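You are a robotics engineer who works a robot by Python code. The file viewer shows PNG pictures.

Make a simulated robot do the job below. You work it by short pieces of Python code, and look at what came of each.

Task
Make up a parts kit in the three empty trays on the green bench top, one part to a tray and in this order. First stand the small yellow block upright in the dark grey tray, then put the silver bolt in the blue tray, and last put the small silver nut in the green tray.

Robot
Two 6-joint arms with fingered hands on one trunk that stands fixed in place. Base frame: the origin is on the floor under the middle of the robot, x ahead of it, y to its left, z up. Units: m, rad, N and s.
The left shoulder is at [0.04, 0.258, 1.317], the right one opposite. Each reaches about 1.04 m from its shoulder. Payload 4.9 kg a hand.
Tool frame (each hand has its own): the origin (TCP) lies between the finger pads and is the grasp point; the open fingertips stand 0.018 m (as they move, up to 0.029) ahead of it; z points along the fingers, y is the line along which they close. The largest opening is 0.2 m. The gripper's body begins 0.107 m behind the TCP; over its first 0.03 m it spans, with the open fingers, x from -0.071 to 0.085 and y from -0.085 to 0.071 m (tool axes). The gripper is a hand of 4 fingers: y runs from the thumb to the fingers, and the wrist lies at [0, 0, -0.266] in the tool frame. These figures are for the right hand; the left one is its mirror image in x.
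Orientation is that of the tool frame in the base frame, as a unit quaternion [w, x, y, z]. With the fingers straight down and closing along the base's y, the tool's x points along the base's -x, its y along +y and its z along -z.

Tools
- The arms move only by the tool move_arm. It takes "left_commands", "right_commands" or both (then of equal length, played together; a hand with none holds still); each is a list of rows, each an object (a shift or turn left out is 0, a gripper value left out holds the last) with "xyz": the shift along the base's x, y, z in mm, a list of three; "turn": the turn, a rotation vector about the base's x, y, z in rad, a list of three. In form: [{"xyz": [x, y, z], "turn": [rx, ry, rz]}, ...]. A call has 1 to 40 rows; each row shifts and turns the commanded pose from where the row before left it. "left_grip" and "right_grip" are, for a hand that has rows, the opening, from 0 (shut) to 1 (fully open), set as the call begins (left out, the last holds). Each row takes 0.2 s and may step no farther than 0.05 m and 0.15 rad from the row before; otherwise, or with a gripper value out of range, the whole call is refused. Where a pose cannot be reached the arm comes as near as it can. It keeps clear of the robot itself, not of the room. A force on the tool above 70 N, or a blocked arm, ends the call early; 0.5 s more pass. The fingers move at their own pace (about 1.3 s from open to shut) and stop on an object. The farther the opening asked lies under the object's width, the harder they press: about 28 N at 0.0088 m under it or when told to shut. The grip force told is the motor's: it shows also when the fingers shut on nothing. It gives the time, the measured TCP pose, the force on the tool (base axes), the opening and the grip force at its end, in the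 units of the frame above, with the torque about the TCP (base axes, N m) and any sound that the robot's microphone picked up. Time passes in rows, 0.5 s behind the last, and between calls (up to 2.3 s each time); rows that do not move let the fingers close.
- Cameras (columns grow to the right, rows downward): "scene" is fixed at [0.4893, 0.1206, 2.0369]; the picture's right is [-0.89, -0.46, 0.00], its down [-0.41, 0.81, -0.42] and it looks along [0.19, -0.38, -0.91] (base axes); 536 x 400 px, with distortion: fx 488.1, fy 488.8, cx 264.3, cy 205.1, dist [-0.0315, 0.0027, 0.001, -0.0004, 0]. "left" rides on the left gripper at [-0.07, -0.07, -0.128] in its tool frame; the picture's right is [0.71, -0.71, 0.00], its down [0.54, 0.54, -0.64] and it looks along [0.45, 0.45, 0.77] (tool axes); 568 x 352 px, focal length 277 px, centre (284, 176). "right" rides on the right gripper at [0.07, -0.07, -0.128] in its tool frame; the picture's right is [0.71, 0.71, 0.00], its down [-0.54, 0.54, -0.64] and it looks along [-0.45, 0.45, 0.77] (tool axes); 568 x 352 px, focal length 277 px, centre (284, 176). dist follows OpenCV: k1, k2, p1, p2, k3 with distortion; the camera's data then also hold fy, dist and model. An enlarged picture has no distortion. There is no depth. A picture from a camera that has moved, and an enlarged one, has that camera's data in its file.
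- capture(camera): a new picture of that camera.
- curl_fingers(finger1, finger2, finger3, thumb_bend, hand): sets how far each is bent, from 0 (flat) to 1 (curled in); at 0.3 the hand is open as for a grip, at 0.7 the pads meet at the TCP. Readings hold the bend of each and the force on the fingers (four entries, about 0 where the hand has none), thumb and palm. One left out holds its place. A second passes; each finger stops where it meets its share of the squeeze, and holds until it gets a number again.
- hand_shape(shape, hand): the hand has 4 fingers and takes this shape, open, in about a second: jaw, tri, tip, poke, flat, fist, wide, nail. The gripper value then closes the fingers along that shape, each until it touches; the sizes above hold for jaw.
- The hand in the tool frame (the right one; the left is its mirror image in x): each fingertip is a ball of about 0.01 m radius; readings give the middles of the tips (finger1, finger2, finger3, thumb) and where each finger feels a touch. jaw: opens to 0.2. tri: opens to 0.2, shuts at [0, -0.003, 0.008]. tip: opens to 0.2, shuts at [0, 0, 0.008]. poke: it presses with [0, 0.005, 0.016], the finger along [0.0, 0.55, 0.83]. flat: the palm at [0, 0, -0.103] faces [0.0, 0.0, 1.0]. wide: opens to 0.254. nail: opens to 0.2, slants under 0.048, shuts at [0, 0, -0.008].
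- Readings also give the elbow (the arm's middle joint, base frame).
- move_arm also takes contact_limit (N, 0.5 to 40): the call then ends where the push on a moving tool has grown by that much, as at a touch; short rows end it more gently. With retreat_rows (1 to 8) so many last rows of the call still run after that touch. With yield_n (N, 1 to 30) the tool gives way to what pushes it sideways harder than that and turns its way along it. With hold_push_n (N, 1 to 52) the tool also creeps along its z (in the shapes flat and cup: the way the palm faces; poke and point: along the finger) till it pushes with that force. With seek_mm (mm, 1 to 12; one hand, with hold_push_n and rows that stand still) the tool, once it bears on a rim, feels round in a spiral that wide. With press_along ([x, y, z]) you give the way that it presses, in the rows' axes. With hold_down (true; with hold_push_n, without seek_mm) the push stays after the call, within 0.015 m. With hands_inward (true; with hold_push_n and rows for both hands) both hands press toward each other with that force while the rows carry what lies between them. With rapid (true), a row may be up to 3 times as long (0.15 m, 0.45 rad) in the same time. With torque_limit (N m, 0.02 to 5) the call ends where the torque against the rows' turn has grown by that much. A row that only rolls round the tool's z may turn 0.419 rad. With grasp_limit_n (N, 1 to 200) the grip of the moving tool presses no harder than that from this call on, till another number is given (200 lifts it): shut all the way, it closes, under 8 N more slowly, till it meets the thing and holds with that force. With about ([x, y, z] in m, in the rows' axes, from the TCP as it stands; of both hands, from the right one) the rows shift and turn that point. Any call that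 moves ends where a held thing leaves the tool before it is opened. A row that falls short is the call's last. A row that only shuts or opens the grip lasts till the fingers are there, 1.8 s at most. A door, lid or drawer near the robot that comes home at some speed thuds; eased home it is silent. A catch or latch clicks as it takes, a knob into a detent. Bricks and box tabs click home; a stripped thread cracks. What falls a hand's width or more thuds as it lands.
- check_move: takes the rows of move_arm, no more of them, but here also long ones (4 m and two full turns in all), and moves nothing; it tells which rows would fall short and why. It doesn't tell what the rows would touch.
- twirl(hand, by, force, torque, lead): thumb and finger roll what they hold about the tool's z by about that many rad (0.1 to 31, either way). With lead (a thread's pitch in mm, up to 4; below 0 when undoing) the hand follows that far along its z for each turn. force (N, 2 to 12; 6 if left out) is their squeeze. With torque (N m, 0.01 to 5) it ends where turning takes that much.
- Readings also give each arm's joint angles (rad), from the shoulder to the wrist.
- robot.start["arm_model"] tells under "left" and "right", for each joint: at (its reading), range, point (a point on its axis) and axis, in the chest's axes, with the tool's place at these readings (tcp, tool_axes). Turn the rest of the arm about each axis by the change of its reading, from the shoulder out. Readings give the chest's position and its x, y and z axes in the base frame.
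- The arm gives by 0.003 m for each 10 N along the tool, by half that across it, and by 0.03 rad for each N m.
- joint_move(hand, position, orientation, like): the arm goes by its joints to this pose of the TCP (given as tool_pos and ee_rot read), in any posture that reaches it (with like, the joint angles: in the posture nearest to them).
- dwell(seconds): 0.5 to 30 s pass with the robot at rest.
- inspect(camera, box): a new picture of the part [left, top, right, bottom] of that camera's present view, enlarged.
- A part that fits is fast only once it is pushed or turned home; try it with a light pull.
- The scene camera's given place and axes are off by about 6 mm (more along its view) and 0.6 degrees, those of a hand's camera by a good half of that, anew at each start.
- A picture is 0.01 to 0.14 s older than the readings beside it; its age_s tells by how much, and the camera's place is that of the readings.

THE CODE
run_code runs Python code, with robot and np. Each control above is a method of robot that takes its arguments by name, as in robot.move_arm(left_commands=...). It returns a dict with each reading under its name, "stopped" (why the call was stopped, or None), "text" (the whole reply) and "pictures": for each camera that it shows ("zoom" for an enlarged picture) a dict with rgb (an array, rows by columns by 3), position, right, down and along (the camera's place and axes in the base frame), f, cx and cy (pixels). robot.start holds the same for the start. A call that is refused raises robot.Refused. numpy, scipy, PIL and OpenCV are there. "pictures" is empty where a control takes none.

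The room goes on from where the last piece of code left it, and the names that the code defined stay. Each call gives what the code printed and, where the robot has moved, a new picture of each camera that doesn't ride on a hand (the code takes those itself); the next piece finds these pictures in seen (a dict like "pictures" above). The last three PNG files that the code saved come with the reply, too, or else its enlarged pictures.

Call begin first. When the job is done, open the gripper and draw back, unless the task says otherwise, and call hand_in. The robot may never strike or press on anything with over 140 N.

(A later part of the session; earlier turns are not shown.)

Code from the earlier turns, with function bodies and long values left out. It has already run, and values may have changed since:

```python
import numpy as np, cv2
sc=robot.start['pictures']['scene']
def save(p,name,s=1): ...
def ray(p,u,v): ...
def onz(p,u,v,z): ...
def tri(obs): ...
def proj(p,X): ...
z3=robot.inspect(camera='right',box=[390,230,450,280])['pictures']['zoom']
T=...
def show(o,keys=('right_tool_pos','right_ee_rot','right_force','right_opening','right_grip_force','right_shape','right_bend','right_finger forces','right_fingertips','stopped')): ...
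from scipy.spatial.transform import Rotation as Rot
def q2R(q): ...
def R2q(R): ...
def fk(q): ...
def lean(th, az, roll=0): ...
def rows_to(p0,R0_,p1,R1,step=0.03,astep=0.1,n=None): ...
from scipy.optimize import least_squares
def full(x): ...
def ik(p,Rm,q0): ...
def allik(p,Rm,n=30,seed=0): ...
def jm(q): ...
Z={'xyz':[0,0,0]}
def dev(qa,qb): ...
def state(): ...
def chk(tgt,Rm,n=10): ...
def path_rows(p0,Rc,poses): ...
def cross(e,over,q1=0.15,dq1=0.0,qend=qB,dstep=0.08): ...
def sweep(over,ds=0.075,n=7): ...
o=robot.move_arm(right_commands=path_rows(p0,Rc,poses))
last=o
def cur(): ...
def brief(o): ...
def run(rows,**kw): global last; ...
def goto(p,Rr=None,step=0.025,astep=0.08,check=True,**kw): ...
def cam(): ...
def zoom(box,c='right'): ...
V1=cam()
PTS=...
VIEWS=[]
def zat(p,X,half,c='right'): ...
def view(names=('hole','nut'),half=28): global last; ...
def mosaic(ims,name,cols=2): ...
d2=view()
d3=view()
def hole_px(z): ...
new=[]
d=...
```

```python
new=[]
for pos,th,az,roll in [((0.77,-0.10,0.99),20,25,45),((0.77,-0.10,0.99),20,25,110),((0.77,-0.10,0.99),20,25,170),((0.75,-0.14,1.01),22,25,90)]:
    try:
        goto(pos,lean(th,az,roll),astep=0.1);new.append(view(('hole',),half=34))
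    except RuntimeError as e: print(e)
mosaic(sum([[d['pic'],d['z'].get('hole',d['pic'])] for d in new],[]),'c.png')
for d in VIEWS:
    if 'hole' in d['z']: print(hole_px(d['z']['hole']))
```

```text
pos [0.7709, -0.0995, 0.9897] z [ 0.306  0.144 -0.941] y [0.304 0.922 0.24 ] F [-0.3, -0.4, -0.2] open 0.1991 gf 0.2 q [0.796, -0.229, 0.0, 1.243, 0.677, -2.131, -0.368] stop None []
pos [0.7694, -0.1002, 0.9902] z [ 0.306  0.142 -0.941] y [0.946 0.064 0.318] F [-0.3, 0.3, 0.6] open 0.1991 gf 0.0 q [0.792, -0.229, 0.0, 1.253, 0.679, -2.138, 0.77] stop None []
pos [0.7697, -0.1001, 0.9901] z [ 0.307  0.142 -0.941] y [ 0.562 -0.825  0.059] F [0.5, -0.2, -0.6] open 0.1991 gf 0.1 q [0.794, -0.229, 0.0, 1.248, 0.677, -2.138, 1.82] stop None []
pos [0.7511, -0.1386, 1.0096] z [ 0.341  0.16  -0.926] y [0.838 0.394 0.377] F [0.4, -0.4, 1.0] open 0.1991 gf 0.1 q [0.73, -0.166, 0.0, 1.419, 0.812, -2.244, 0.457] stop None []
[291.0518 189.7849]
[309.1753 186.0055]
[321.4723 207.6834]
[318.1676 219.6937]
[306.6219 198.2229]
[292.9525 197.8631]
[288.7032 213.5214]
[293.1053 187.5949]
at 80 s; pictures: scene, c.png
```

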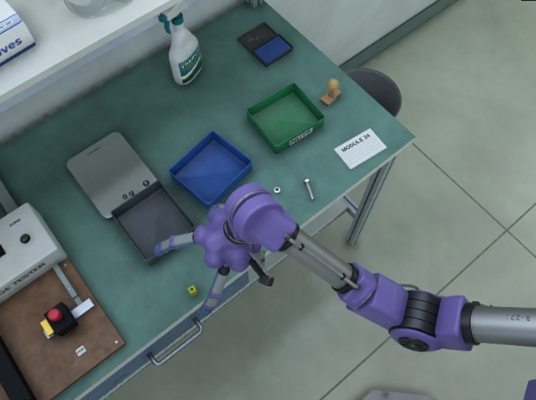

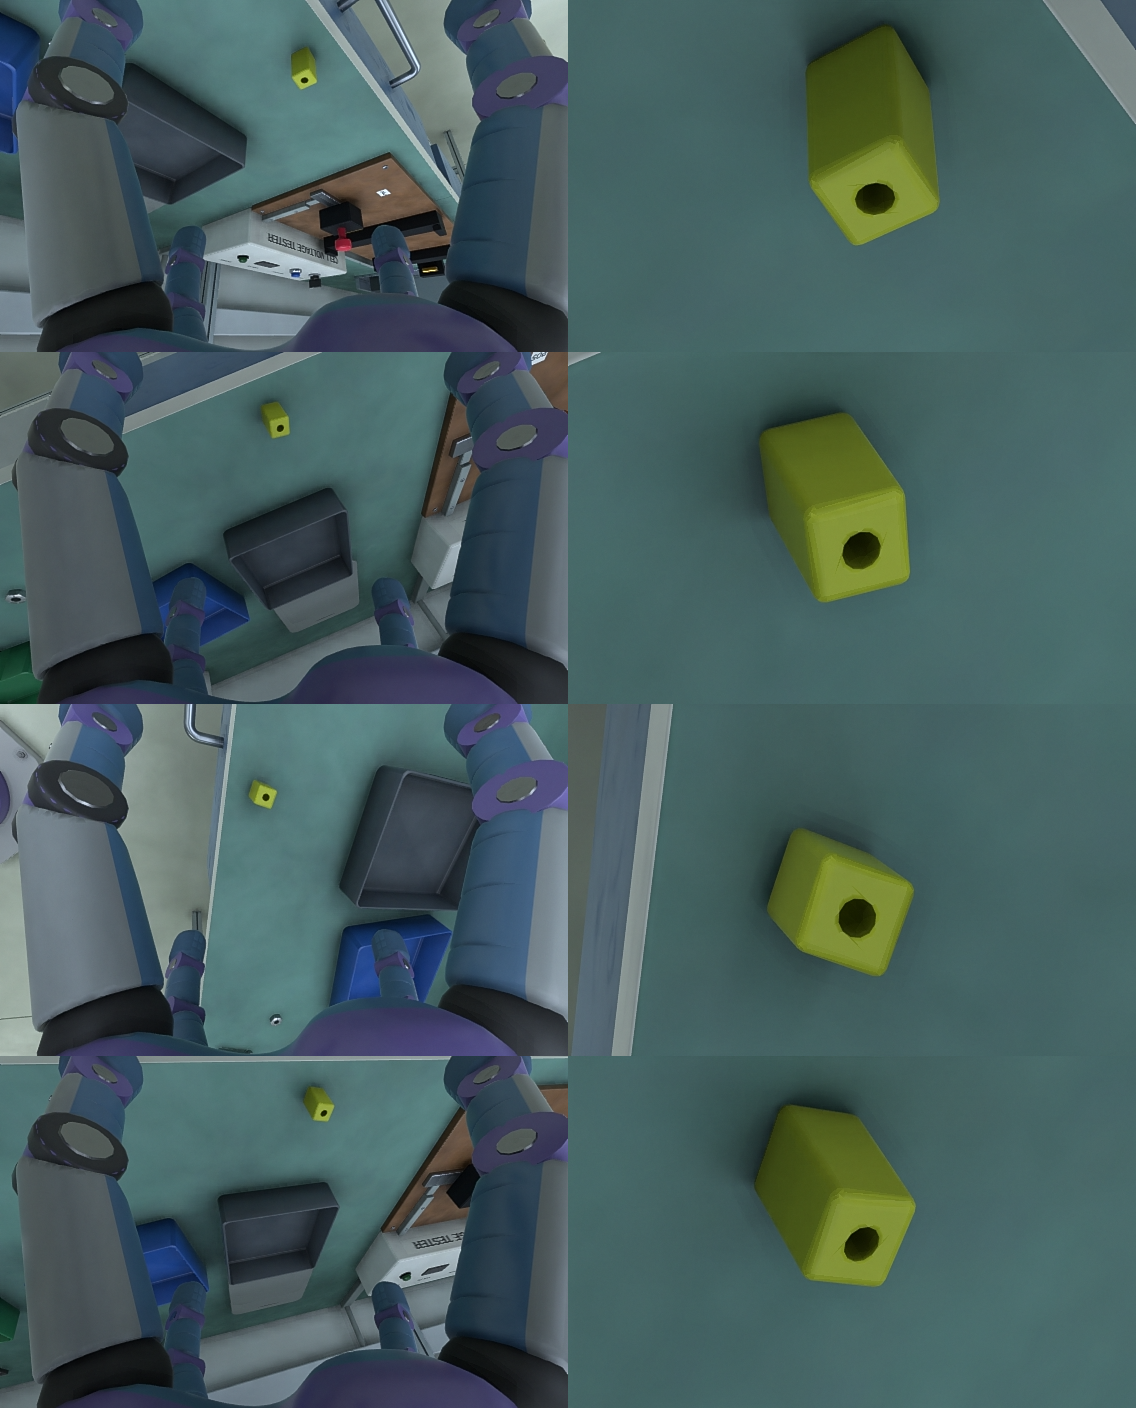

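```python
d=VIEWS[-1];d['z']['grey']=zoom([200,110,360,240]);save(d['z']['grey'],'a.png',2)
OBS=[(d['z']['hole'],'hole',hole_px(d['z']['hole'])) for d in VIEWS if 'hole' in d['z']]+[(z3,'hole',np.array([290,208.]))]
def corr(p,dl):
    C=np.array([p['right'],p['down'],p['along']]).T
    U,_,Vt=np.linalg.svd(C);C=U@Vt
    q=dict(p);q['position']=np.array(p['position'])+C@dl[:3]
    C2=C@Rot.from_rotvec(dl[3:]).as_matrix();q['right'],q['down'],q['along']=C2.T
    return q
def ba(OBS):
    names=sorted({n for _,n,_ in OBS})
    def f(x):
        r=[]
        for p,n,uv in OBS:
            X=x[6+3*names.index(n):9+3*names.index(n)];q=corr(p,x[:6])
            dist=(X-q['position'])@q['along']
            r+=list((proj(q,X)-uv)/p['f']*dist/np.hypot(0.0003,0.001*dist))
        return np.r_[r,x[:3]/0.003,x[3:6]/0.006]
    s=least_squares(f,np.r_[np.zeros(6),np.concatenate([PTS[n] for n in names])],x_scale=0.001)
    cov=np.linalg.inv(s.jac.T@s.jac);sd=np.sqrt(np.diag(cov))
    print('delta',s.x[:6],'sd',sd[:6]);print('res',s.fun[:-6].round(1))
    for i,n in enumerate(names): PTS[n]=s.x[6+3*i:9+3*i];print(n,PTS[n],sd[6+3*i:9+3*i])
    return s.x[:6]
DL=ba(OBS)
```

```text
delta [-0.0039 -0.0034 -0.0041 -0.0003  0.0048 -0.0013] sd [0.0008 0.001  0.0014 0.0029 0.0026 0.0031]
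res [ 2.  -0.9 -1.6  1.6  1.1  2.  -1.2 -2.5  1.2 -1.6 -0.3  0.2 -0.5 -0.
 -0.1  1.2 -0.7 -0. ]
hole [ 0.7829 -0.0771  0.8887] [0.0004 0.0004 0.0014]
at 80 s; pictures: a.png
```

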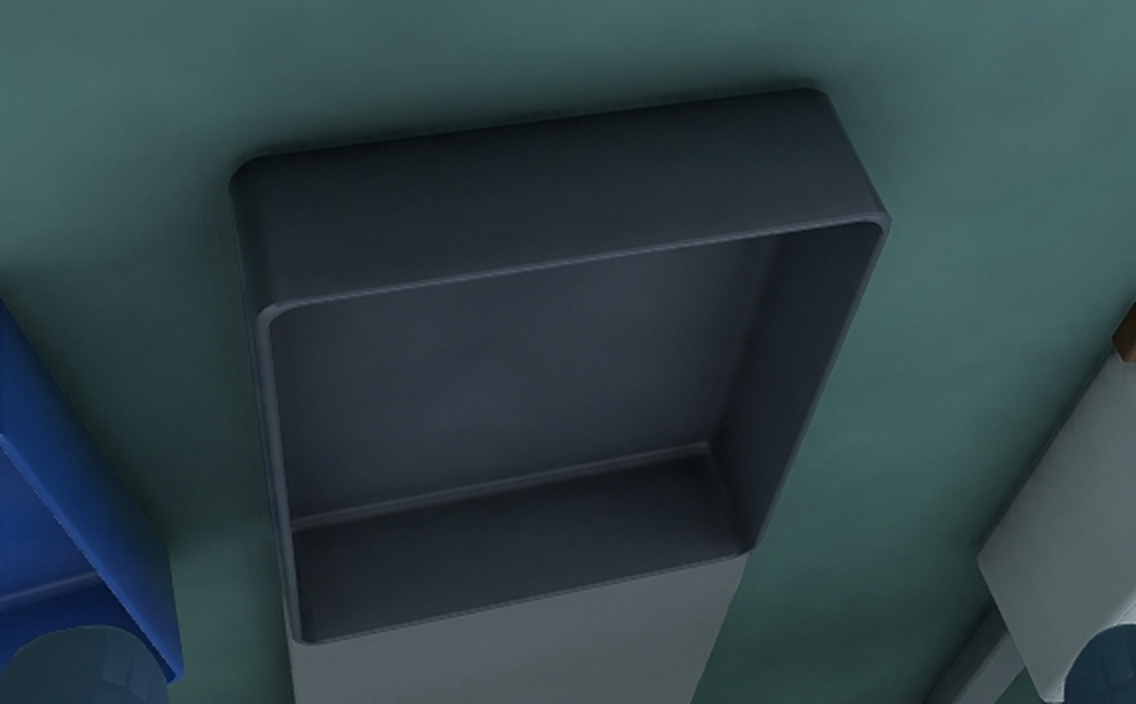

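```python
def ymask(z):
    im=z['rgb'].astype(float)
    yel=((im[...,0]-im[...,2]>6)&(im[...,1]-im[...,2]>12)).astype(np.uint8)
    n,lab,st,_=cv2.connectedComponentsWithStats(yel);k=1+np.argmax(st[1:,4]);return (lab==k).astype(np.uint8)
ang=np.linspace(0,2*np.pi,48,endpoint=False);DIRS=np.c_[np.cos(ang),np.sin(ang)]
S=[]
for d in VIEWS:
    z=d['z']['hole'];P=cv2.findNonZero(ymask(z))[:,0].astype(float);S.append((corr(z,DL),(P@DIRS.T).max(0)+0.5,hole_px(z)))
def fb(x):
    w,l,h,yaw,r_=x[:5];out=[]
    Rz=Rot.from_euler('z',yaw).as_matrix()
    C=np.array([[a*(w/2-r_),b*(l/2-r_),c] for a in(-1,1) for b in(-1,1) for c in(-r_,-h+r_)])@Rz.T+PTS['hole']
    for q,s,hp in S:
        uv=np.array([proj(q,c) for c in C])+(hp-proj(q,PTS['hole']));dep=(C-q['position'])@q['along']
        out+=list((uv@DIRS.T+(r_*q['f']/dep)[:,None]).max(0)-s)
    return out
s=least_squares(fb,[0.016,0.016,0.027,1.0,0.001],x_scale=[.001,.001,.001,.1,.001]);print(s.x,np.degrees(s.x[3]),np.std(s.fun))
ga=corr(VIEWS[0]['z']['grey'],DL);gb=corr(VIEWS[-1]['z']['grey'],DL)
for n,a,b in [('g2',(806,340),(268,313)),('g3',(928,687),(883,219)),('g0',(353,577),(749,549)),('g1',(134,266),(301,640))]:
    X,e=tri([(ga,a[0]/2,a[1]/2),(gb,b[0]/2,b[1]/2)]);print(n,X,e);PTS[n]=X
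print('floor corner',tri([(ga,412/2,462/2),(gb,707/2,447/2)]))
print('foot',tri([(ga,872/2,168/2),(gb,238/2,166/2)]))
```

```text
[0.0169 0.017  0.0308 0.9828 0.0016] 56.307582627909106 0.5215901856196851
g2 [ 0.8529 -0.2173  0.9045] [0.0001293843103794843, 0.00012938431037952082]
g3 [ 0.9135 -0.0861  0.9023] [3.9121523027298125e-06, 3.9121523029015755e-06]
g0 [ 1.0644 -0.1528  0.9023] [0.0003519140408409217, 0.0003519140408408713]
g1 [ 1.0026 -0.2844  0.9042] [0.000878934834995698, 0.0008789348349959666]
floor corner (array([ 1.0604, -0.1537,  0.8638]), [0.00019767009008522598, 0.00019767009008502163])
foot (array([ 0.853 , -0.2177,  0.8615]), [2.8217978988523767e-05, 2.8217978988490854e-05])
at 80 s; pictures: none, as the robot has not moved
```

```python
goto((0.72,-0.22,1.05),lean(35,30),astep=0.1)
robot.hand_shape(shape='tip',hand='right')
run([Z]*3,right_grip=0.6)
o=robot.curl_fingers(finger1=1.0,hand='right');o=state();o=state();show(o)
o=robot.curl_fingers(finger2=0.63,thumb_bend=0.63,hand='right');o=state();last=o;show(o)
F1=cam();Fz=zoom([142,88,426,264]);save(F1,'r.png',2);save(Fz,'a.png',2)
sp=robot.capture(camera='scene')['pictures']['scene']
save(zat(sp,cur()[0]-0.06*cur()[1][:,2],55,'scene'),'b.png',2)
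```

```text
pos [0.7199, -0.2195, 1.0493] z [ 0.497  0.281 -0.821] y [-0.499  0.867 -0.005] F [-0.6, 0.4, -0.6] open 0.1991 gf 0.1 q [0.581, 0.108, 0.0, 1.73, 1.164, -2.18, -1.18] stop None []
pos [0.7201, -0.2196, 1.0495] z [ 0.497  0.284 -0.82 ] y [-0.501  0.865 -0.004] F [0.0, -0.1, 0.4] open 0.119 gf 0.0 q [0.583, 0.108, 0.0, 1.728, 1.166, -2.182, -1.178] stop None []
  right_tool_pos [0.7201, -0.2196, 1.0495]
  right_ee_rot [0.29, -0.248, 0.921, 0.076]
  right_force [0.9, -0.6, -0.1]
  right_opening 0.0678
  right_grip_force 0.0
  right_shape fingers
  right_bend [0.55, 0.46, 0.0, 0.42]
  right_finger forces [0.0, 0.0, 0.1, 0.1, 0.1, 0.0]
  right_fingertips [[0.0435, -0.0007, 0.0142], [-0.0008, 0.0691, 0.008], [-0.1461, -0.0005, -0.0134], [-0.0004, -0.0707, 0.0079]]
  stopped None
  right_tool_pos [0.7201, -0.2196, 1.0495]
  right_ee_rot [0.29, -0.248, 0.921, 0.076]
  right_force [0.7, 0.0, -0.7]
  right_opening 0.046
  right_grip_force 0.0
  right_shape fingers
  right_bend [0.93, 0.63, 0.0, 0.63]
  right_finger forces [0.1, 0.0, 0.1, 0.0, 0.0, 0.0]
  right_fingertips [[-0.0258, -0.0006, -0.0399], [0.0003, 0.0286, 0.0083], [-0.1461, -0.0005, -0.0134], [-0.0004, -0.0269, 0.0082]]
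  stopped None
at 91 s; pictures: scene, r.png, a.png, b.png
```

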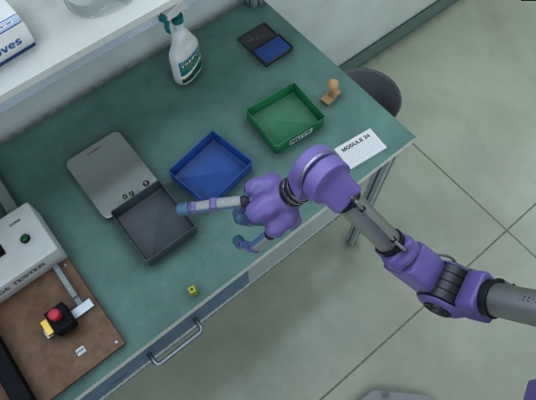

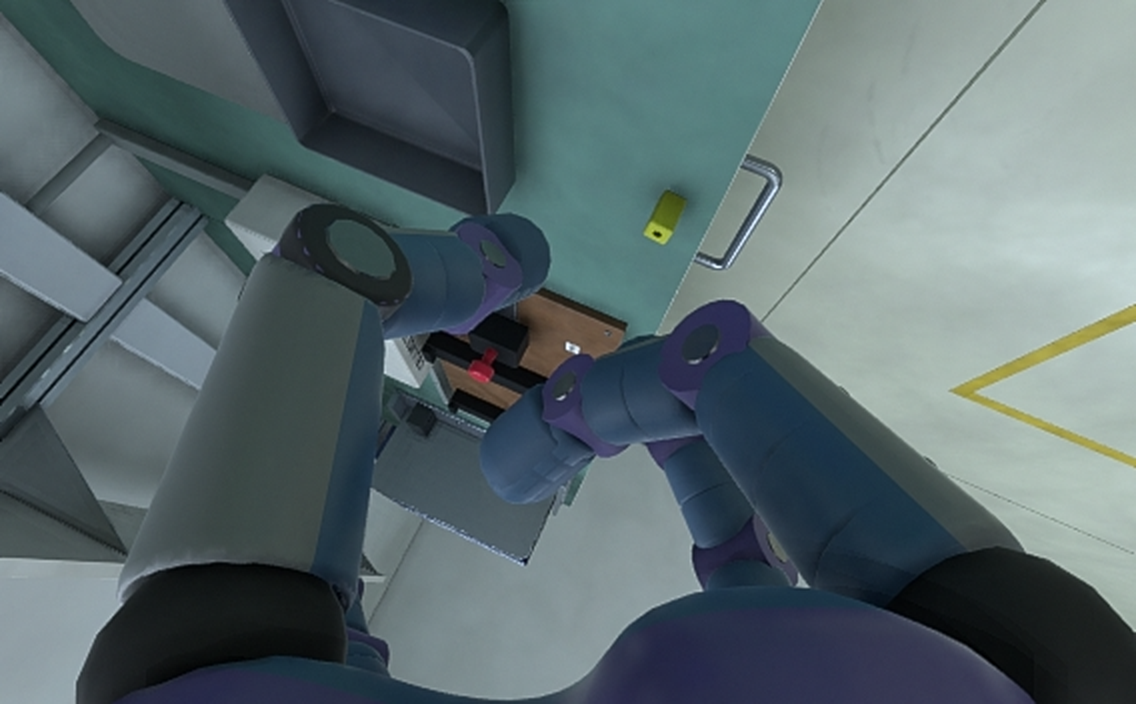

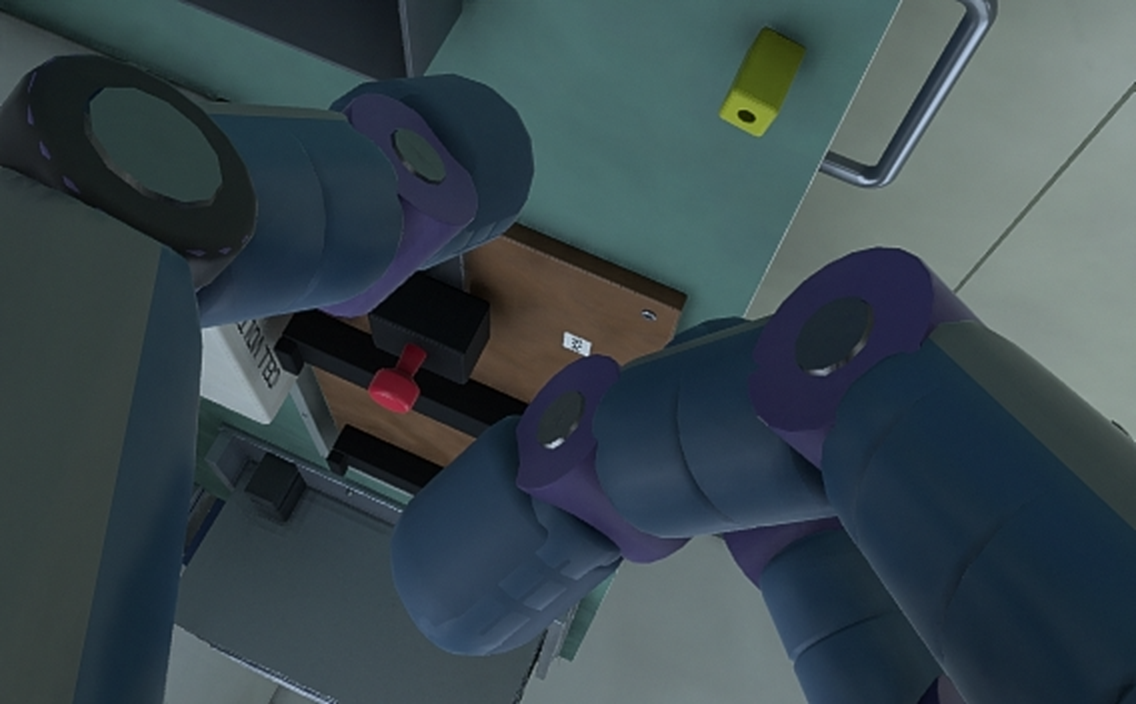

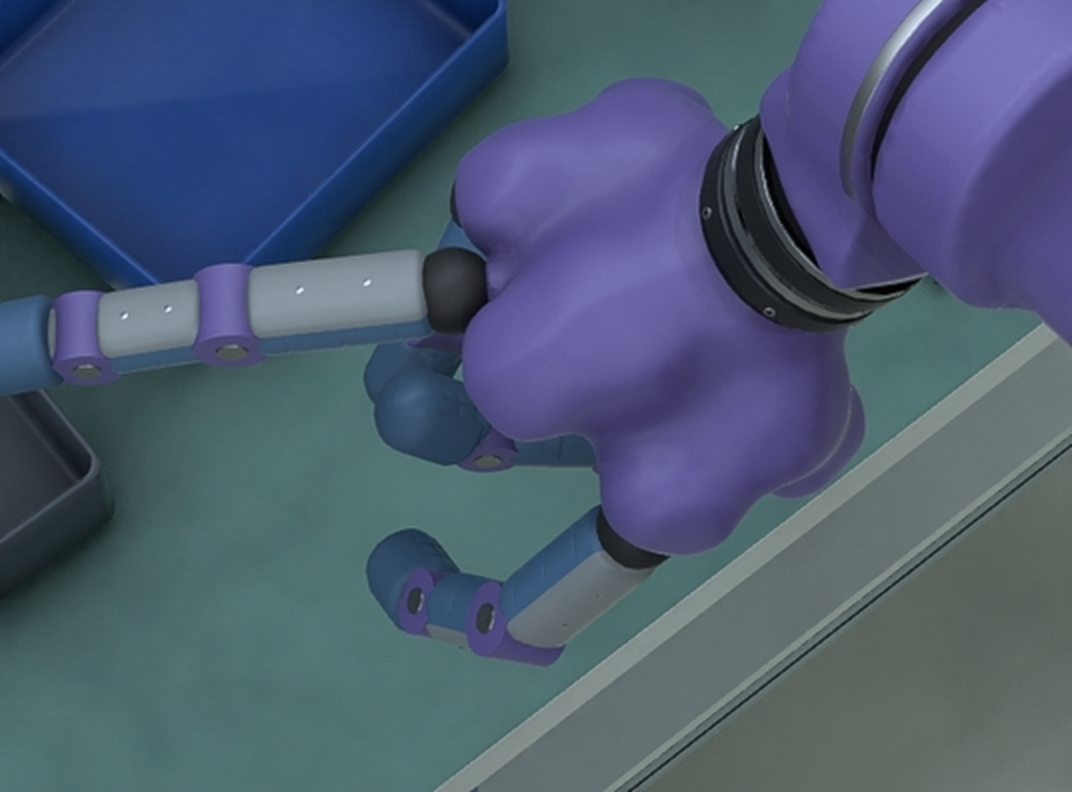

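```python
last=robot.dwell(seconds=1.5);show(last)
F1=cam();Fz=zoom([142,88,426,264]);save(Fz,'a.png',2)
def toolray(p,u,v):
    o_,d_=ray(corr(p,DL),u,v);P,Rr=cur();return Rr.T@(o_-P),Rr.T@d_
def onplane(p,u,v,ax,val):
    o_,d_=toolray(p,u,v);return o_+d_*(val-o_[ax])/d_[ax]
print('cam in tool',toolray(Fz,0,0)[0])
print('thumb mid',onplane(Fz,155/2,144/2,0,0.013),'thumb dist',onplane(Fz,418/2,155/2,0,0.012))
```

```text
right_tool_pos [0.7201, -0.2196, 1.0495]
  right_ee_rot [0.29, -0.248, 0.921, 0.076]
  right_force [-1.3, -0.1, 0.6]
  right_opening 0.0589
  right_grip_force 0.1
  right_shape fingers
  right_bend [1.0, 0.63, 0.0, 0.63]
  right_finger forces [0.0, 0.0, 0.1, 0.0, 0.0, 0.0]
  right_fingertips [[-0.0258, 0.0004, -0.0567], [0.0005, 0.0272, 0.008], [-0.1461, -0.0005, -0.0134], [-0.0001, -0.0261, 0.0075]]
  stopped None
cam in tool [ 0.0718 -0.0755 -0.1316]
thumb mid [ 0.013  -0.0668 -0.0466] thumb dist [ 0.012  -0.0406 -0.0149]
at 93 s; pictures: scene, a.png
```

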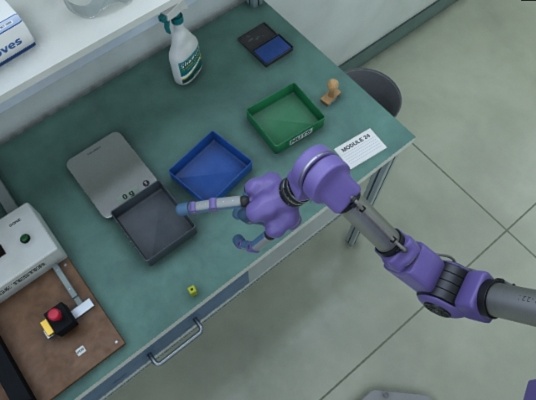

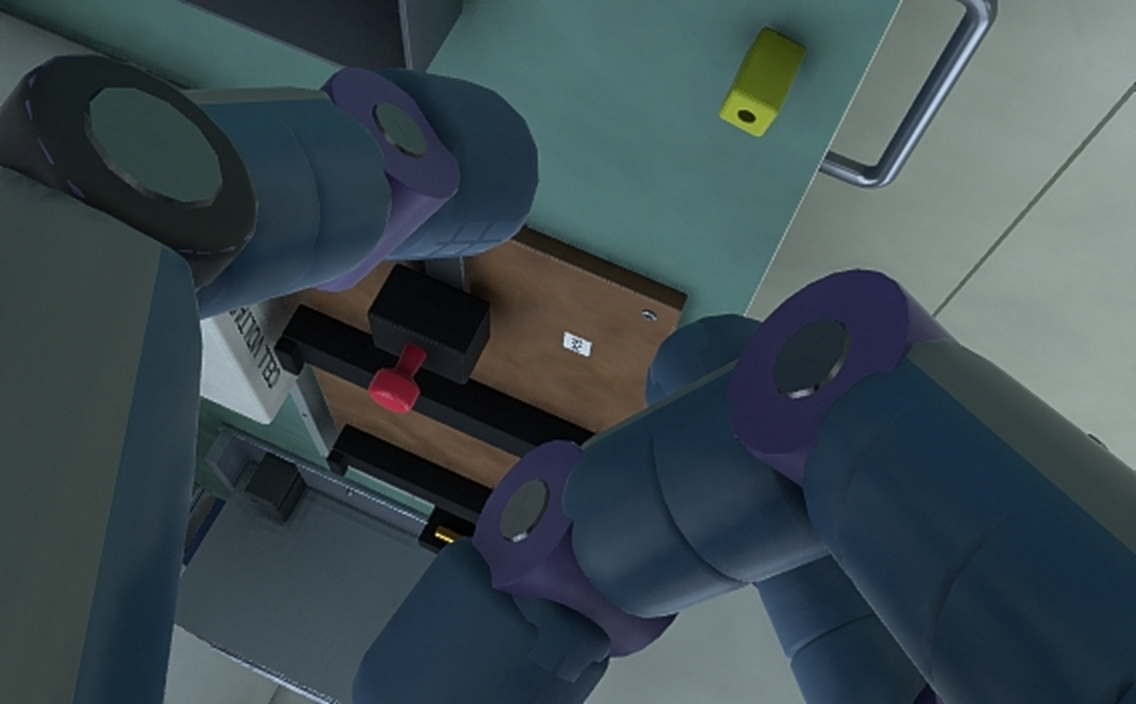

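```python
print('thumb mid',onplane(Fz,155/2,144/2,0,0.013),'thumb dist',onplane(Fz,400/2,129/2,0,0.012))
print('f1 mid',onplane(Fz,810/2,358/2,1,-0.013),'f1 dist',onplane(Fz,524/2,510/2,1,-0.012))
qz=corr(Fz,DL);P,Rr=cur()
for t in last['right_fingertips']: print(proj(qz,P+Rr@np.array(t))*2, 0.01*qz['f']/((P+Rr@np.array(t)-qz['position'])@qz['along'])*2)
```

```text
thumb mid [ 0.013  -0.0668 -0.0466] thumb dist [ 0.012  -0.0437 -0.0126]
f1 mid [ 0.0412 -0.013  -0.0537] f1 dist [ 0.0017 -0.012  -0.0466]
[439.6453 726.9891] 81.47613901560732
[697.503  380.7541] 59.607139944266095
[ 62.7039 763.4784] 49.667384380457676
[456.3002 190.865 ] 68.60440144627803
at 93 s; pictures: none, as the robot has not moved
```

```python
def caps(pts,n=7):
    out=[]
    for (a,ra),(b,rb) in zip(pts[:-1],pts[1:]):
        for t in np.linspace(0,1,n): out.append(np.r_[np.array(a)*(1-t)+np.array(b)*t,ra*(1-t)+rb*t])
    return out
def handmodel(yt=0.027,zt=0.008,yd=0.044,zd=-0.013):
    M=[]
    for s in(-1,1): M+=caps([((0,s*yt,zt),.011),((0,s*yd,zd),.014),((0,s*.067,-.047),.016),((0,s*.057,-.108),.015)])
    M+=caps([((.057,0,-.108),.015),((.041,0,-.054),.015),((.002,0,-.047),.013)])
    M+=[np.r_[.072,-.075,-.132,.028]]+[np.r_[.06*np.cos(a),.06*np.sin(a),-.13,.027] for a in np.linspace(0,6.28,12)]
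    return np.array(M)
HM=handmodel()
def wallclear(W,r_,C,zr):
    best=np.full(len(W),9.)
    for a,b in zip(C,np.roll(C,-1,0)):
        d=b[:2]-a[:2];t=np.clip((W[:,:2]-a[:2])@d/(d@d),0,1);h=np.linalg.norm(W[:,:2]-a[:2]-t[:,None]*d,axis=1)
        best=np.minimum(best,np.hypot(h,np.maximum(0,W[:,2]-zr))-r_-0.001)
    return best
GREY=np.array([PTS[k] for k in('g0','g1','g2','g3')]);SH=np.array([0.0414,-0.258,1.317])
def inside(C,xy):
    ds=[]
    for a,b in zip(C,np.roll(C,-1,0)):
        d=(b-a)[:2];d/=np.linalg.norm(d);n=np.array([-d[1],d[0]]);n*=np.sign((C.mean(0)-a)[:2]@n);ds.append((xy-a[:2])@n)
    return np.array(ds)
def search(C,zc,HM,zt=0.008,dmax=0.766,ths=range(15,52,3),azs=range(-40,31,5),zr=0.9045):
    res=[]
    cx,cy=C.mean(0)[:2]
    for th in ths:
      b=None
      for az in azs:
        Rr=lean(th,az);Wl=(HM[:,:3]-[0,0,zt])@Rr.T
        for x in np.arange(cx-0.08,cx+0.02,0.005):
          for y in np.arange(cy-0.05,cy+0.05,0.005):
            c=np.array([x,y,zc])
            if np.linalg.norm(c-(0.266+zt)*Rr[:,2]-SH)>dmax or inside(C,c[:2]).min()<0.025: continue
            cl=wallclear(Wl+c,HM[:,3],C,zr).min()
            if b is None or cl>b[0]: b=(cl,th,az,x,y,inside(C,c[:2]).round(3))
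      if b: print(round(b[0],4),b[1],b[2],round(b[3],3),round(b[4],3),b[5])
search(GREY,0.8615+0.023,HM)
```

```text
-0.011 24 -15 0.888 -0.205 [0.137 0.026 0.027 0.119]
-0.0105 27 -15 0.898 -0.21 [0.126 0.025 0.038 0.12 ]
-0.0072 30 -10 0.908 -0.175 [0.132 0.061 0.033 0.084]
-0.0027 33 -10 0.918 -0.175 [0.123 0.065 0.042 0.079]
-0.0023 36 -5 0.928 -0.17 [0.116 0.074 0.049 0.071]
-0.0013 39 -15 0.923 -0.17 [0.12  0.072 0.044 0.073]
-0.0002 42 -25 0.918 -0.17 [0.125 0.07  0.04  0.075]
-0.0025 45 -25 0.918 -0.17 [0.125 0.07  0.04  0.075]
-0.0035 48 -25 0.923 -0.17 [0.12  0.072 0.044 0.073]
-0.0044 51 -25 0.923 -0.17 [0.12  0.072 0.044 0.073]
at 93 s; pictures: none, as the robot has not moved
```

```python
robot.hand_shape(shape='jaw',hand='right');robot.dwell(seconds=2.5)
robot.hand_shape(shape='flat',hand='right');last=robot.dwell(seconds=2.5);show(last)
o=robot.curl_fingers(finger1=0.6,finger2=0.0,finger3=0.6,hand='right');last=robot.dwell(seconds=2.5);show(last)
F1=cam();Fz=zoom([142,88,426,264]);save(F1,'r.png',2);save(Fz,'a.png',2)
sp=robot.capture(camera='scene')['pictures']['scene']
save(zat(sp,cur()[0]-0.06*cur()[1][:,2],55,'scene'),'b.png',2)
```

```text
right_tool_pos [0.7201, -0.2196, 1.0495]
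  right_ee_rot [0.29, -0.247, 0.922, 0.075]
  right_force [-0.5, -0.2, -0.9]
  right_opening 0.0
  right_grip_force 0.0
  right_shape flat
  right_bend [0.57, 0.55, 0.57, 0.78]
  right_finger forces [0.0, 0.1, 0.1, 0.1, 0.0, 0.1]
  right_fingertips [[0.0322, 0.0049, 0.0195], [-0.0003, 0.0349, 0.0198], [-0.0313, 0.0034, 0.0192], [0.0006, 0.0268, -0.0086]]
  stopped None
  right_tool_pos [0.72, -0.2196, 1.0495]
  right_ee_rot [0.29, -0.247, 0.922, 0.075]
  right_force [0.7, -0.4, -0.4]
  right_opening 0.0331
  right_grip_force 0.1
  right_shape fingers
  right_bend [0.6, 0.02, 0.6, 0.83]
  right_finger forces [0.0, 0.1, 0.1, 0.1, 0.1, 0.0]
  right_fingertips [[0.0348, 0.0003, 0.0077], [-0.0005, 0.1397, -0.0098], [-0.035, 0.0001, 0.0079], [-0.0003, 0.0277, -0.0115]]
  stopped None
at 104 s; pictures: scene, r.png, a.png, b.png
```

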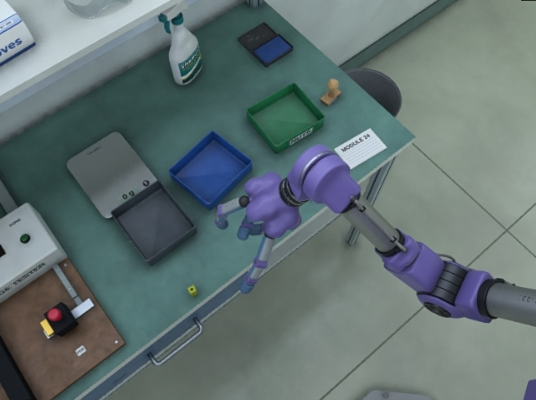

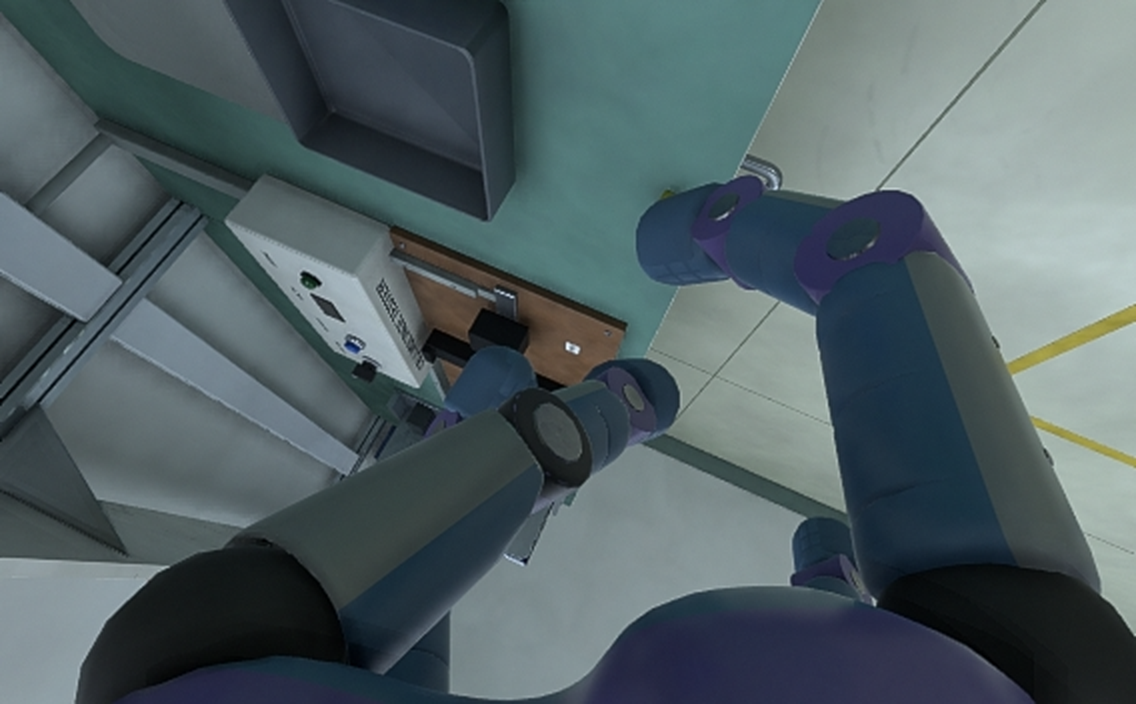

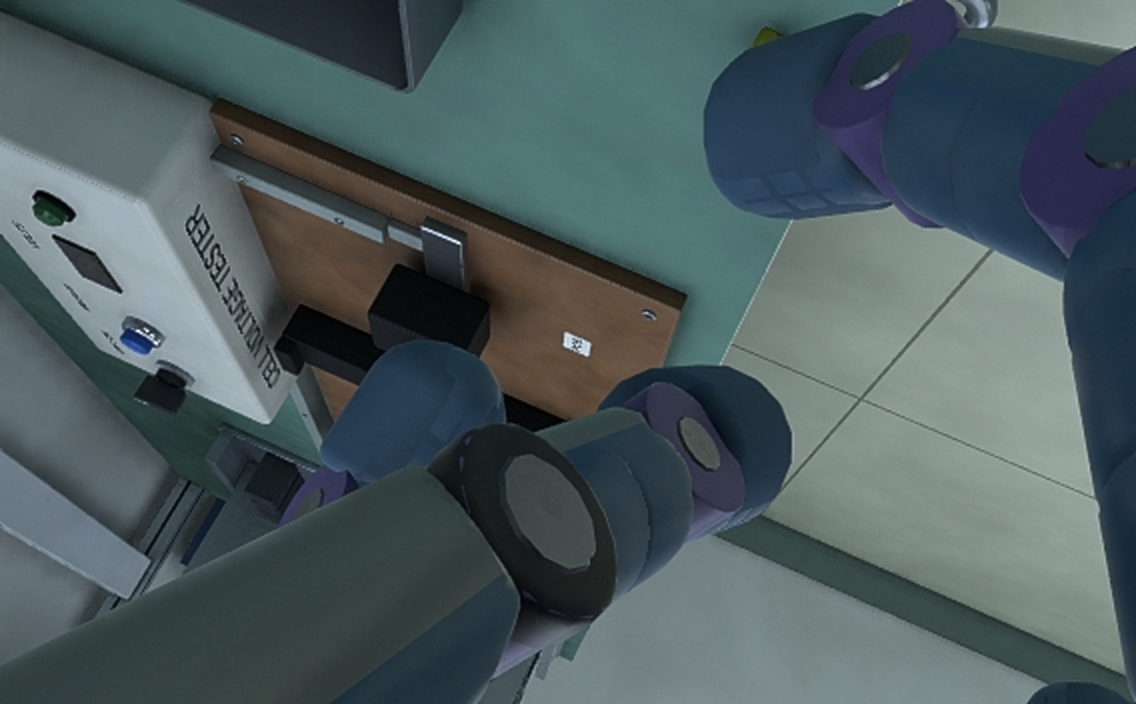

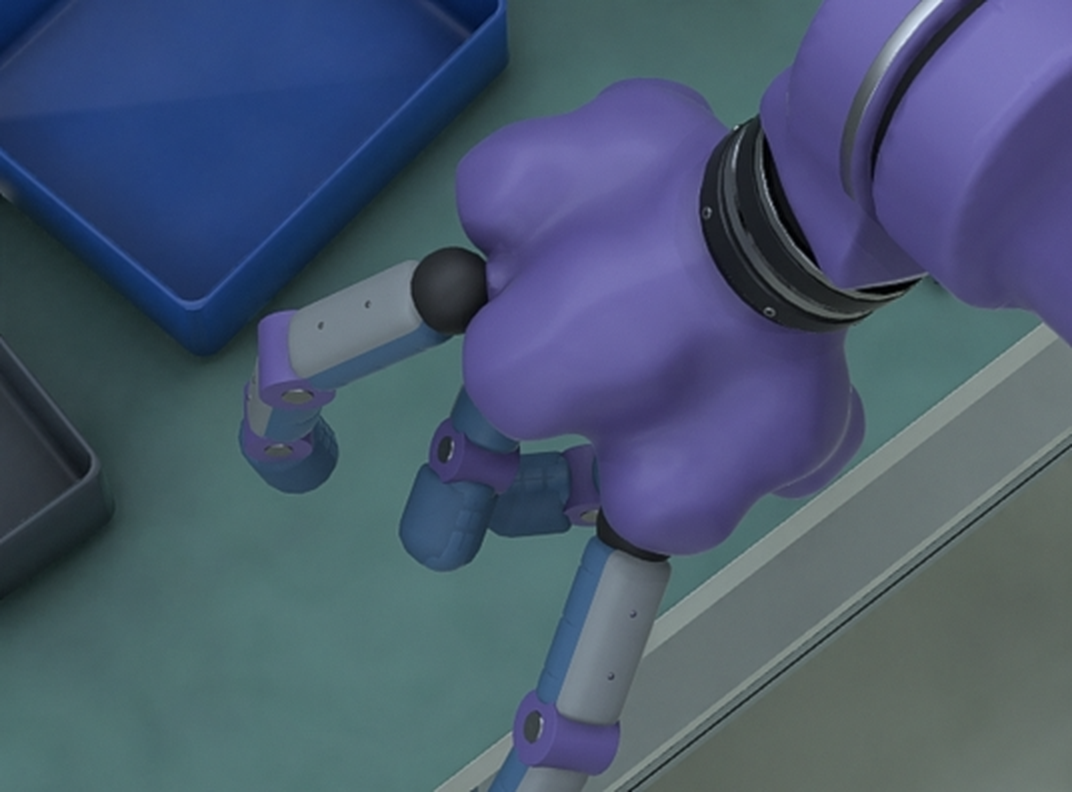

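```python
print('thumb mid',onplane(Fz,548/2,510/2,0,0.013),'thumb dist',onplane(Fz,700/2,443/2,0,0.012))
print('f1 mid',onplane(F1,853/2,238/2,1,-0.013),'f1 dist',onplane(Fz,880/2,62/2,1,-0.012))
def handmodel2(xt=0.027,xd=0.044):
    M=[]
    for s in(-1,1): M+=caps([((s*xt,0,0.008),.011),((s*xd,0,-.013),.014),((s*.067,0,-.047),.016),((s*.057,0,-.108),.015)])
    M+=caps([((0,-.057,-.108),.015),((0,-.018,-.063),.015),((0,.028,-.0115),.012)])
    M+=[np.r_[.072,-.075,-.132,.028]]+[np.r_[.06*np.cos(a),.06*np.sin(a),-.13,.027] for a in np.linspace(0,6.28,12)]
    M=np.array(M);M[:,:3]=M[:,:3]@Rot.from_euler('z',90,degrees=True).as_matrix().T
    return M
HM2=handmodel2()
print('grey');search(GREY,0.8615+0.023,HM2,ths=range(27,50,3),azs=range(-30,11,5))
gbl=corr(VIEWS[0]['z']['blue'],DL)
BLUE=np.array([onz(gbl,a/2,b/2,0.9035) for a,b in [(541,674),(190,281),(548,122),(886,650)]]);print(BLUE)
print('blue');search(BLUE,0.8615+0.011,handmodel2(0.024,0.042),ths=range(21,44,3),azs=range(-30,11,5))
GREEN=np.array([onz(sc,a/2.5,b/2.5,0.9035) for a,b in T['green']])-[0.002,0,0]
print('green');search(GREEN,0.8615+0.011,HM2,ths=range(15,40,3),azs=range(-45,-4,5))
```

```text
thumb mid [ 0.013  -0.0193 -0.0582] thumb dist [ 0.012   0.0091 -0.0279]
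f1 mid [ 0.0739 -0.013  -0.0515] f1 dist [ 0.0579 -0.012  -0.0151]
grey
-0.0105 27 -15 0.898 -0.21 [0.126 0.025 0.038 0.12 ]
-0.0072 30 -10 0.908 -0.175 [0.132 0.061 0.033 0.084]
-0.0027 33 -10 0.918 -0.175 [0.123 0.065 0.042 0.079]
-0.0002 36 0 0.933 -0.175 [0.109 0.071 0.055 0.073]
0.0019 39 -5 0.938 -0.17 [0.107 0.078 0.058 0.067]
0.003 42 0 0.948 -0.17 [0.098 0.082 0.067 0.063]
0.0033 45 5 0.958 -0.17 [0.089 0.086 0.076 0.059]
-0.0006 48 -15 0.938 -0.17 [0.107 0.078 0.058 0.067]
[[ 0.9944 -0.3208  0.9035]
 [ 0.9537 -0.4798  0.9035]
 [ 0.8142 -0.4439  0.9035]
 [ 0.8563 -0.285   0.9035]]
blue
0.005 21 -15 0.87 -0.372 [0.108 0.083 0.035 0.081]
0.0064 24 -20 0.88 -0.377 [0.097 0.081 0.046 0.084]
0.0064 27 0 0.895 -0.372 [0.084 0.089 0.059 0.075]
0.0065 30 -30 0.895 -0.387 [0.08  0.075 0.063 0.089]
0.0064 33 10 0.91 -0.372 [0.069 0.093 0.074 0.071]
0.0056 36 10 0.915 -0.372 [0.064 0.094 0.079 0.07 ]
0.0018 39 10 0.92 -0.377 [0.058 0.091 0.085 0.073]
-0.003 42 -30 0.92 -0.402 [0.052 0.066 0.091 0.098]
green
0.0084 15 -25 0.774 -0.613 [0.105 0.083 0.038 0.084]
0.0086 18 -30 0.784 -0.618 [0.093 0.083 0.049 0.084]
0.0094 21 -10 0.794 -0.618 [0.085 0.088 0.058 0.079]
0.011 24 -5 0.804 -0.618 [0.076 0.092 0.067 0.075]
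0.0099 27 -5 0.814 -0.623 [0.065 0.092 0.078 0.074]
0.0095 30 -5 0.809 -0.618 [0.071 0.095 0.071 0.072]
0.0086 33 -5 0.819 -0.623 [0.06  0.095 0.082 0.072]
0.0058 36 -5 0.819 -0.623 [0.06  0.095 0.082 0.072]
0.0028 39 -45 0.819 -0.648 [0.049 0.072 0.093 0.094]
at 104 s; pictures: none, as the robot has not moved
```

```python
for b in (0.66,0.65):
    o=robot.curl_fingers(finger1=b,finger3=b,hand='right');last=robot.dwell(seconds=1.5);show(last,('right_bend','right_fingertips'))
F1=cam();save(F1,'r.png',2)
def handmodel2(xt=0.0225,xd=0.042,xm=0.066):
    M=[]
    for s in(-1,1): M+=caps([((s*xt,0,0.008),.011),((s*xd,0,-.014),.0125),((s*xm,0,-.05),.013),((s*.057,0,-.108),.013)])
    M+=caps([((0,-.057,-.108),.013),((0,-.019,-.058),.013),((0,.028,-.0115),.012)])
    M+=[np.r_[.072,-.075,-.132,.028]]+[np.r_[.06*np.cos(a),.06*np.sin(a),-.13,.027] for a in np.linspace(0,6.28,12)]
    M=np.array(M);M[:,:3]=M[:,:3]@Rot.from_euler('z',90,degrees=True).as_matrix().T
    return M
HM2=handmodel2()
search(GREY,0.8615+0.0245,HM2,ths=range(32,45,2),azs=range(-24,7,3),dmax=0.767)
```

```text
right_bend [0.66, 0.0, 0.66, 0.83]
  right_fingertips [[0.0206, -0.0006, 0.0082], [-0.0005, 0.1397, -0.0098], [-0.0199, -0.0006, 0.0094], [-0.0003, 0.0277, -0.0115]]
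  right_bend [0.65, 0.0, 0.65, 0.83]
  right_fingertips [[0.023, 0.0004, 0.0086], [-0.0005, 0.1397, -0.0098], [-0.0225, -0.0003, 0.0094], [-0.0003, 0.0277, -0.0115]]
0.0001 32 3 0.923 -0.18 [0.116 0.063 0.048 0.082]
0.0034 34 -9 0.923 -0.175 [0.118 0.067 0.046 0.077]
0.0049 36 -3 0.933 -0.175 [0.109 0.071 0.055 0.073]
0.0063 38 -15 0.928 -0.17 [0.116 0.074 0.049 0.071]
0.0076 40 -3 0.943 -0.17 [0.102 0.08  0.062 0.065]
0.0072 42 6 0.953 -0.175 [0.091 0.08  0.074 0.065]
0.0066 44 6 0.958 -0.175 [0.086 0.082 0.078 0.063]
at 108 s; pictures: scene, r.png
```

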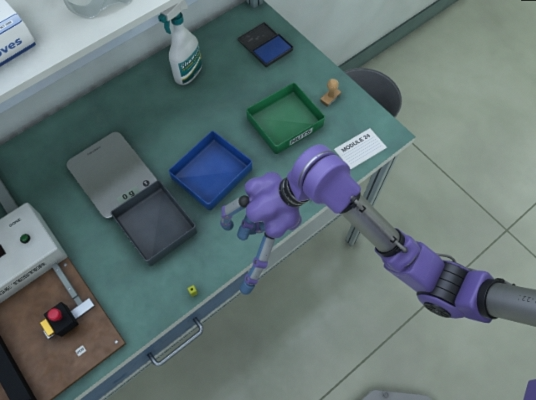

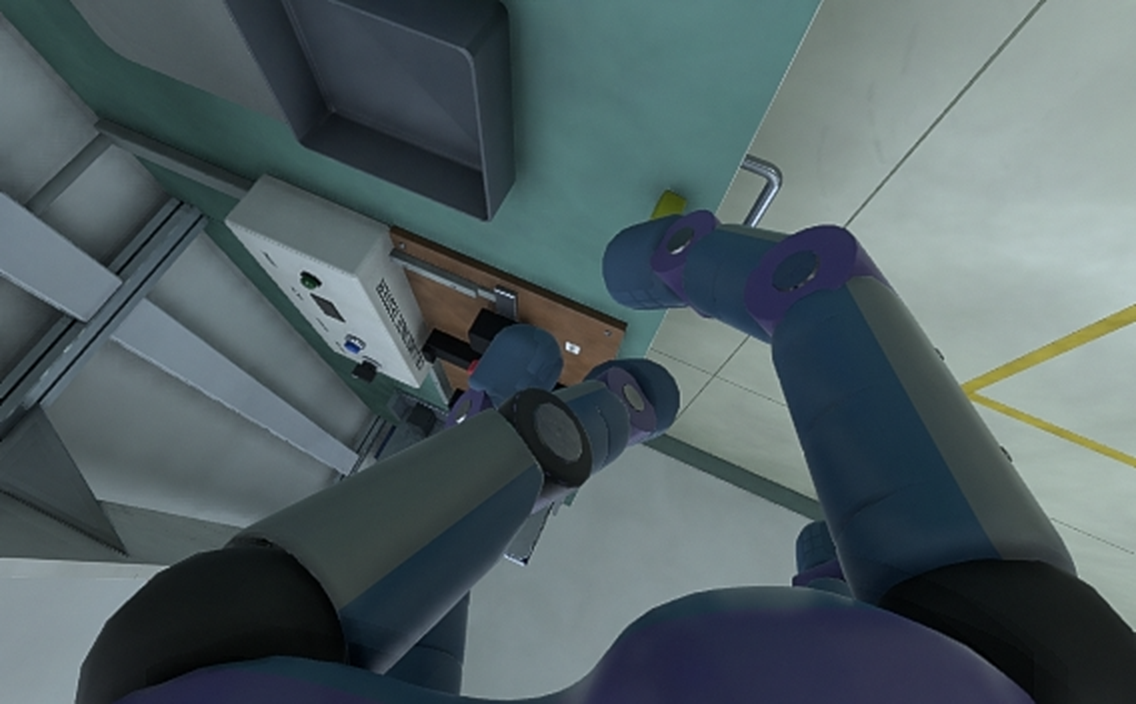

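```python
ZT=0.0085
def tcp_for(c,Rr): return np.array(c)-ZT*Rr[:,2]
def pinch():
    P,Rr=cur();return P+ZT*Rr[:,2]
def settle():
    global last
    last=state();return last
def gp(c,Rr,fix=True,**kw):
    settle();o=goto(tcp_for(c,Rr),Rr,**kw)
    if fix and o['stopped'] is None:
        for i in range(2):
            settle();P,Rc=cur()
            if np.linalg.norm(P-tcp_for(c,Rr))<0.0005 and np.linalg.norm(Rot.from_matrix(Rr@Rc.T).as_rotvec())<0.004: break
            goto(tcp_for(c,Rr),Rr,check=False)
        settle()
    print('pinch',pinch())
RB=lean(39,56.3,90);RG=lean(39,-8,90)
for c,Rr in (((0.783,-0.077,0.883),RB),((0.936,-0.172,0.886),RG)):
    q,e=ik(tcp_for(c,Rr),Rr,[0.8,0,0,1,0.8,-1.5,0]);print(q.round(2),e)
o=robot.curl_fingers(finger1=0.62,finger3=0.62,hand='right')
gp((0.755,-0.135,0.98),RB,grasp_limit_n=6)
show(last,('right_shape','right_bend','right_fingertips'))
gp((0.755,-0.135,0.885),RB)
o=run([{'xyz':[0,0,-2]}]*14,contact_limit=2.0);print(pinch());show(o)
settle();print(pinch());show(last);print(last['text'])
```

```text
[ 0.65 -0.07  0.    1.15  1.   -1.66 -0.44] 2.7080243530883375e-08
[ 1.02 -0.15  0.    0.49 -0.03 -1.01  0.63] 1.492043806721028e-09
pos [0.7525, -0.1398, 0.9882] z [ 0.348  0.525 -0.777] y [0.431 0.646 0.63 ] F [0.6, 0.1, 0.2] open 0.0294 gf 0.0 q [0.651, 0.045, 0.0, 1.4, 1.255, -1.988, -0.183] stop None []
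pos [0.7515, -0.1403, 0.9862] z [ 0.35   0.524 -0.776] y [0.43  0.646 0.63 ] F [0.4, -0.4, -0.4] open 0.0294 gf 0.0 q [0.646, 0.045, 0.0, 1.4, 1.251, -1.983, -0.188] stop None []
pos [0.7528, -0.1392, 0.9853] z [ 0.348  0.527 -0.775] y [0.429 0.646 0.631] F [0.5, -0.3, -0.4] open 0.0294 gf 0.1 q [0.649, 0.044, 0.0, 1.396, 1.25, -1.981, -0.19] stop None []
pinch [ 0.7558 -0.1348  0.9788]
  right_shape fingers
  right_bend [0.62, 0.0, 0.62, 0.83]
  right_fingertips [[0.0288, 0.0001, 0.0076], [-0.0005, 0.1397, -0.0098], [-0.0293, 0.0004, 0.0084], [-0.0003, 0.0277, -0.0115]]
pos [0.7526, -0.139, 0.8918] z [ 0.347  0.527 -0.775] y [0.428 0.647 0.632] F [0.2, 0.2, -0.1] open 0.0294 gf 0.0 q [0.569, 0.044, 0.0, 1.279, 1.141, -1.752, -0.41] stop None []
pos [0.7523, -0.1399, 0.8928] z [ 0.349  0.525 -0.776] y [0.429 0.647 0.63 ] F [-0.1, -0.3, -0.1] open 0.0294 gf 0.1 q [0.567, 0.04, 0.0, 1.281, 1.138, -1.752, -0.408] stop None []
pos [0.7517, -0.1389, 0.893] z [ 0.353  0.523 -0.776] y [0.435 0.643 0.631] F [0.3, -0.5, 0.3] open 0.0294 gf 0.1 q [0.564, 0.037, 0.0, 1.288, 1.129, -1.747, -0.401] stop None []
pinch [ 0.7551 -0.1342  0.8866]
pos [0.7505, -0.1377, 0.8779] z [ 0.354  0.524 -0.775] y [0.434 0.642 0.632] F [-0.6, 0.0, 1.6] open 0.0312 gf 1.0 q [0.555, 0.035, 0.0, 1.269, 1.115, -1.714, -0.431] stop stopped in row 9 (right hand): the force on the tool changed by as much as was asked; the commanded pose now lies on the row's line, as far along as the tool got []
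[ 0.7535 -0.1332  0.8713]
  right_tool_pos [0.7505, -0.1377, 0.8779]
  right_ee_rot [0.098, 0.276, 0.901, 0.321]
  right_force [-0.6, 0.0, 1.6]
  right_opening 0.0312
  right_grip_force 1.0
  right_shape fingers
  right_bend [0.62, 0.0, 0.62, 0.83]
  right_finger forces [0.0, 0.1, 2.0, 0.0, 0.0, 0.0]
  right_fingertips [[0.0318, -0.0027, 0.0083], [-0.0005, 0.1397, -0.0098], [-0.0299, -0.0005, 0.0086], [-0.0003, 0.0277, -0.0115]]
  stopped stopped in row 9 (right hand): the force on the tool changed by as much as was asked; the commanded pose now lies on the row's line, as far along as the tool got
[ 0.7534 -0.1335  0.8709]
  right_tool_pos [0.7504, -0.1379, 0.8775]
  right_ee_rot [0.099, 0.276, 0.901, 0.32]
  right_force [0.0, -0.5, 0.9]
  right_opening 0.031
  right_grip_force 0.8
  right_shape fingers
  right_bend [0.62, 0.0, 0.62, 0.83]
  right_finger forces [0.4, 0.1, 1.4, 0.0, 0.0, 0.0]
  right_fingertips [[0.0301, 0.0, 0.0078], [-0.0005, 0.1397, -0.0098], [-0.0295, -0.0002, 0.0077], [-0.0003, 0.0277, -0.0115]]
  stopped None
time_s: 122.9
left_tool_pos: [0.4431, 0.4055, 1.1272]
left_ee_rot: [0.0, -0.001, 1.0, 0.0]
left_force: [0.8, 0.4, 0.2]
left_mean force: [0.11, -0.25, 0.09]
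left_torque: [0.02, -0.01, 0.03]
left_opening: 0.1999
left_grip_force: 0.1
left_shape: jaw
left_bend: [0.3, 0.3, 0.3, 0.3]
left_finger forces: [0.0, 0.1, 0.0, 0.1, 0.0, 0.1]
left_fingertips: [[-0.1098, -0.0008, 0.0085], [-0.0004, 0.1101, 0.0085], [0.1104, 0.0, 0.0075], [-0.0002, -0.1104, 0.0073]]
left_joint angles: [-0.134, 2.288, 0.0, 2.114, -1.354, 1.3, -1.484]
left_elbow: [0.1028, 0.5402, 1.5547]
right_tool_pos: [0.7504, -0.1379, 0.8775]
right_ee_rot: [0.099, 0.276, 0.901, 0.32]
right_force: [0.0, -0.5, 0.9]
right_mean force: [0.33, -0.53, 1.33]
right_torque: [0.01, -0.02, 0.03]
right_opening: 0.031
right_grip_force: 0.8
right_shape: fingers
right_bend: [0.62, 0.0, 0.62, 0.83]
right_finger forces: [0.4, 0.1, 1.4, 0.0, 0.0, 0.0]
right_fingertips: [[0.0301, 0.0, 0.0078], [-0.0005, 0.1397, -0.0098], [-0.0295, -0.0002, 0.0077], [-0.0003, 0.0277, -0.0115]]
right_touch: [-, -, [-0.0268, -0.0051, 0.0208], -]
right_joint angles: [0.553, 0.035, 0.0, 1.269, 1.115, -1.714, -0.433]
right_elbow: [0.263, -0.2714, 1.0173]
chest position: [0.0013, 0.0001, 1.317]
chest axes: [[1.0, 0.0, 0.0001], [0.0, 1.0, 0.0], [-0.0001, 0.0, 1.0]]
at 123 s; pictures: scene
```

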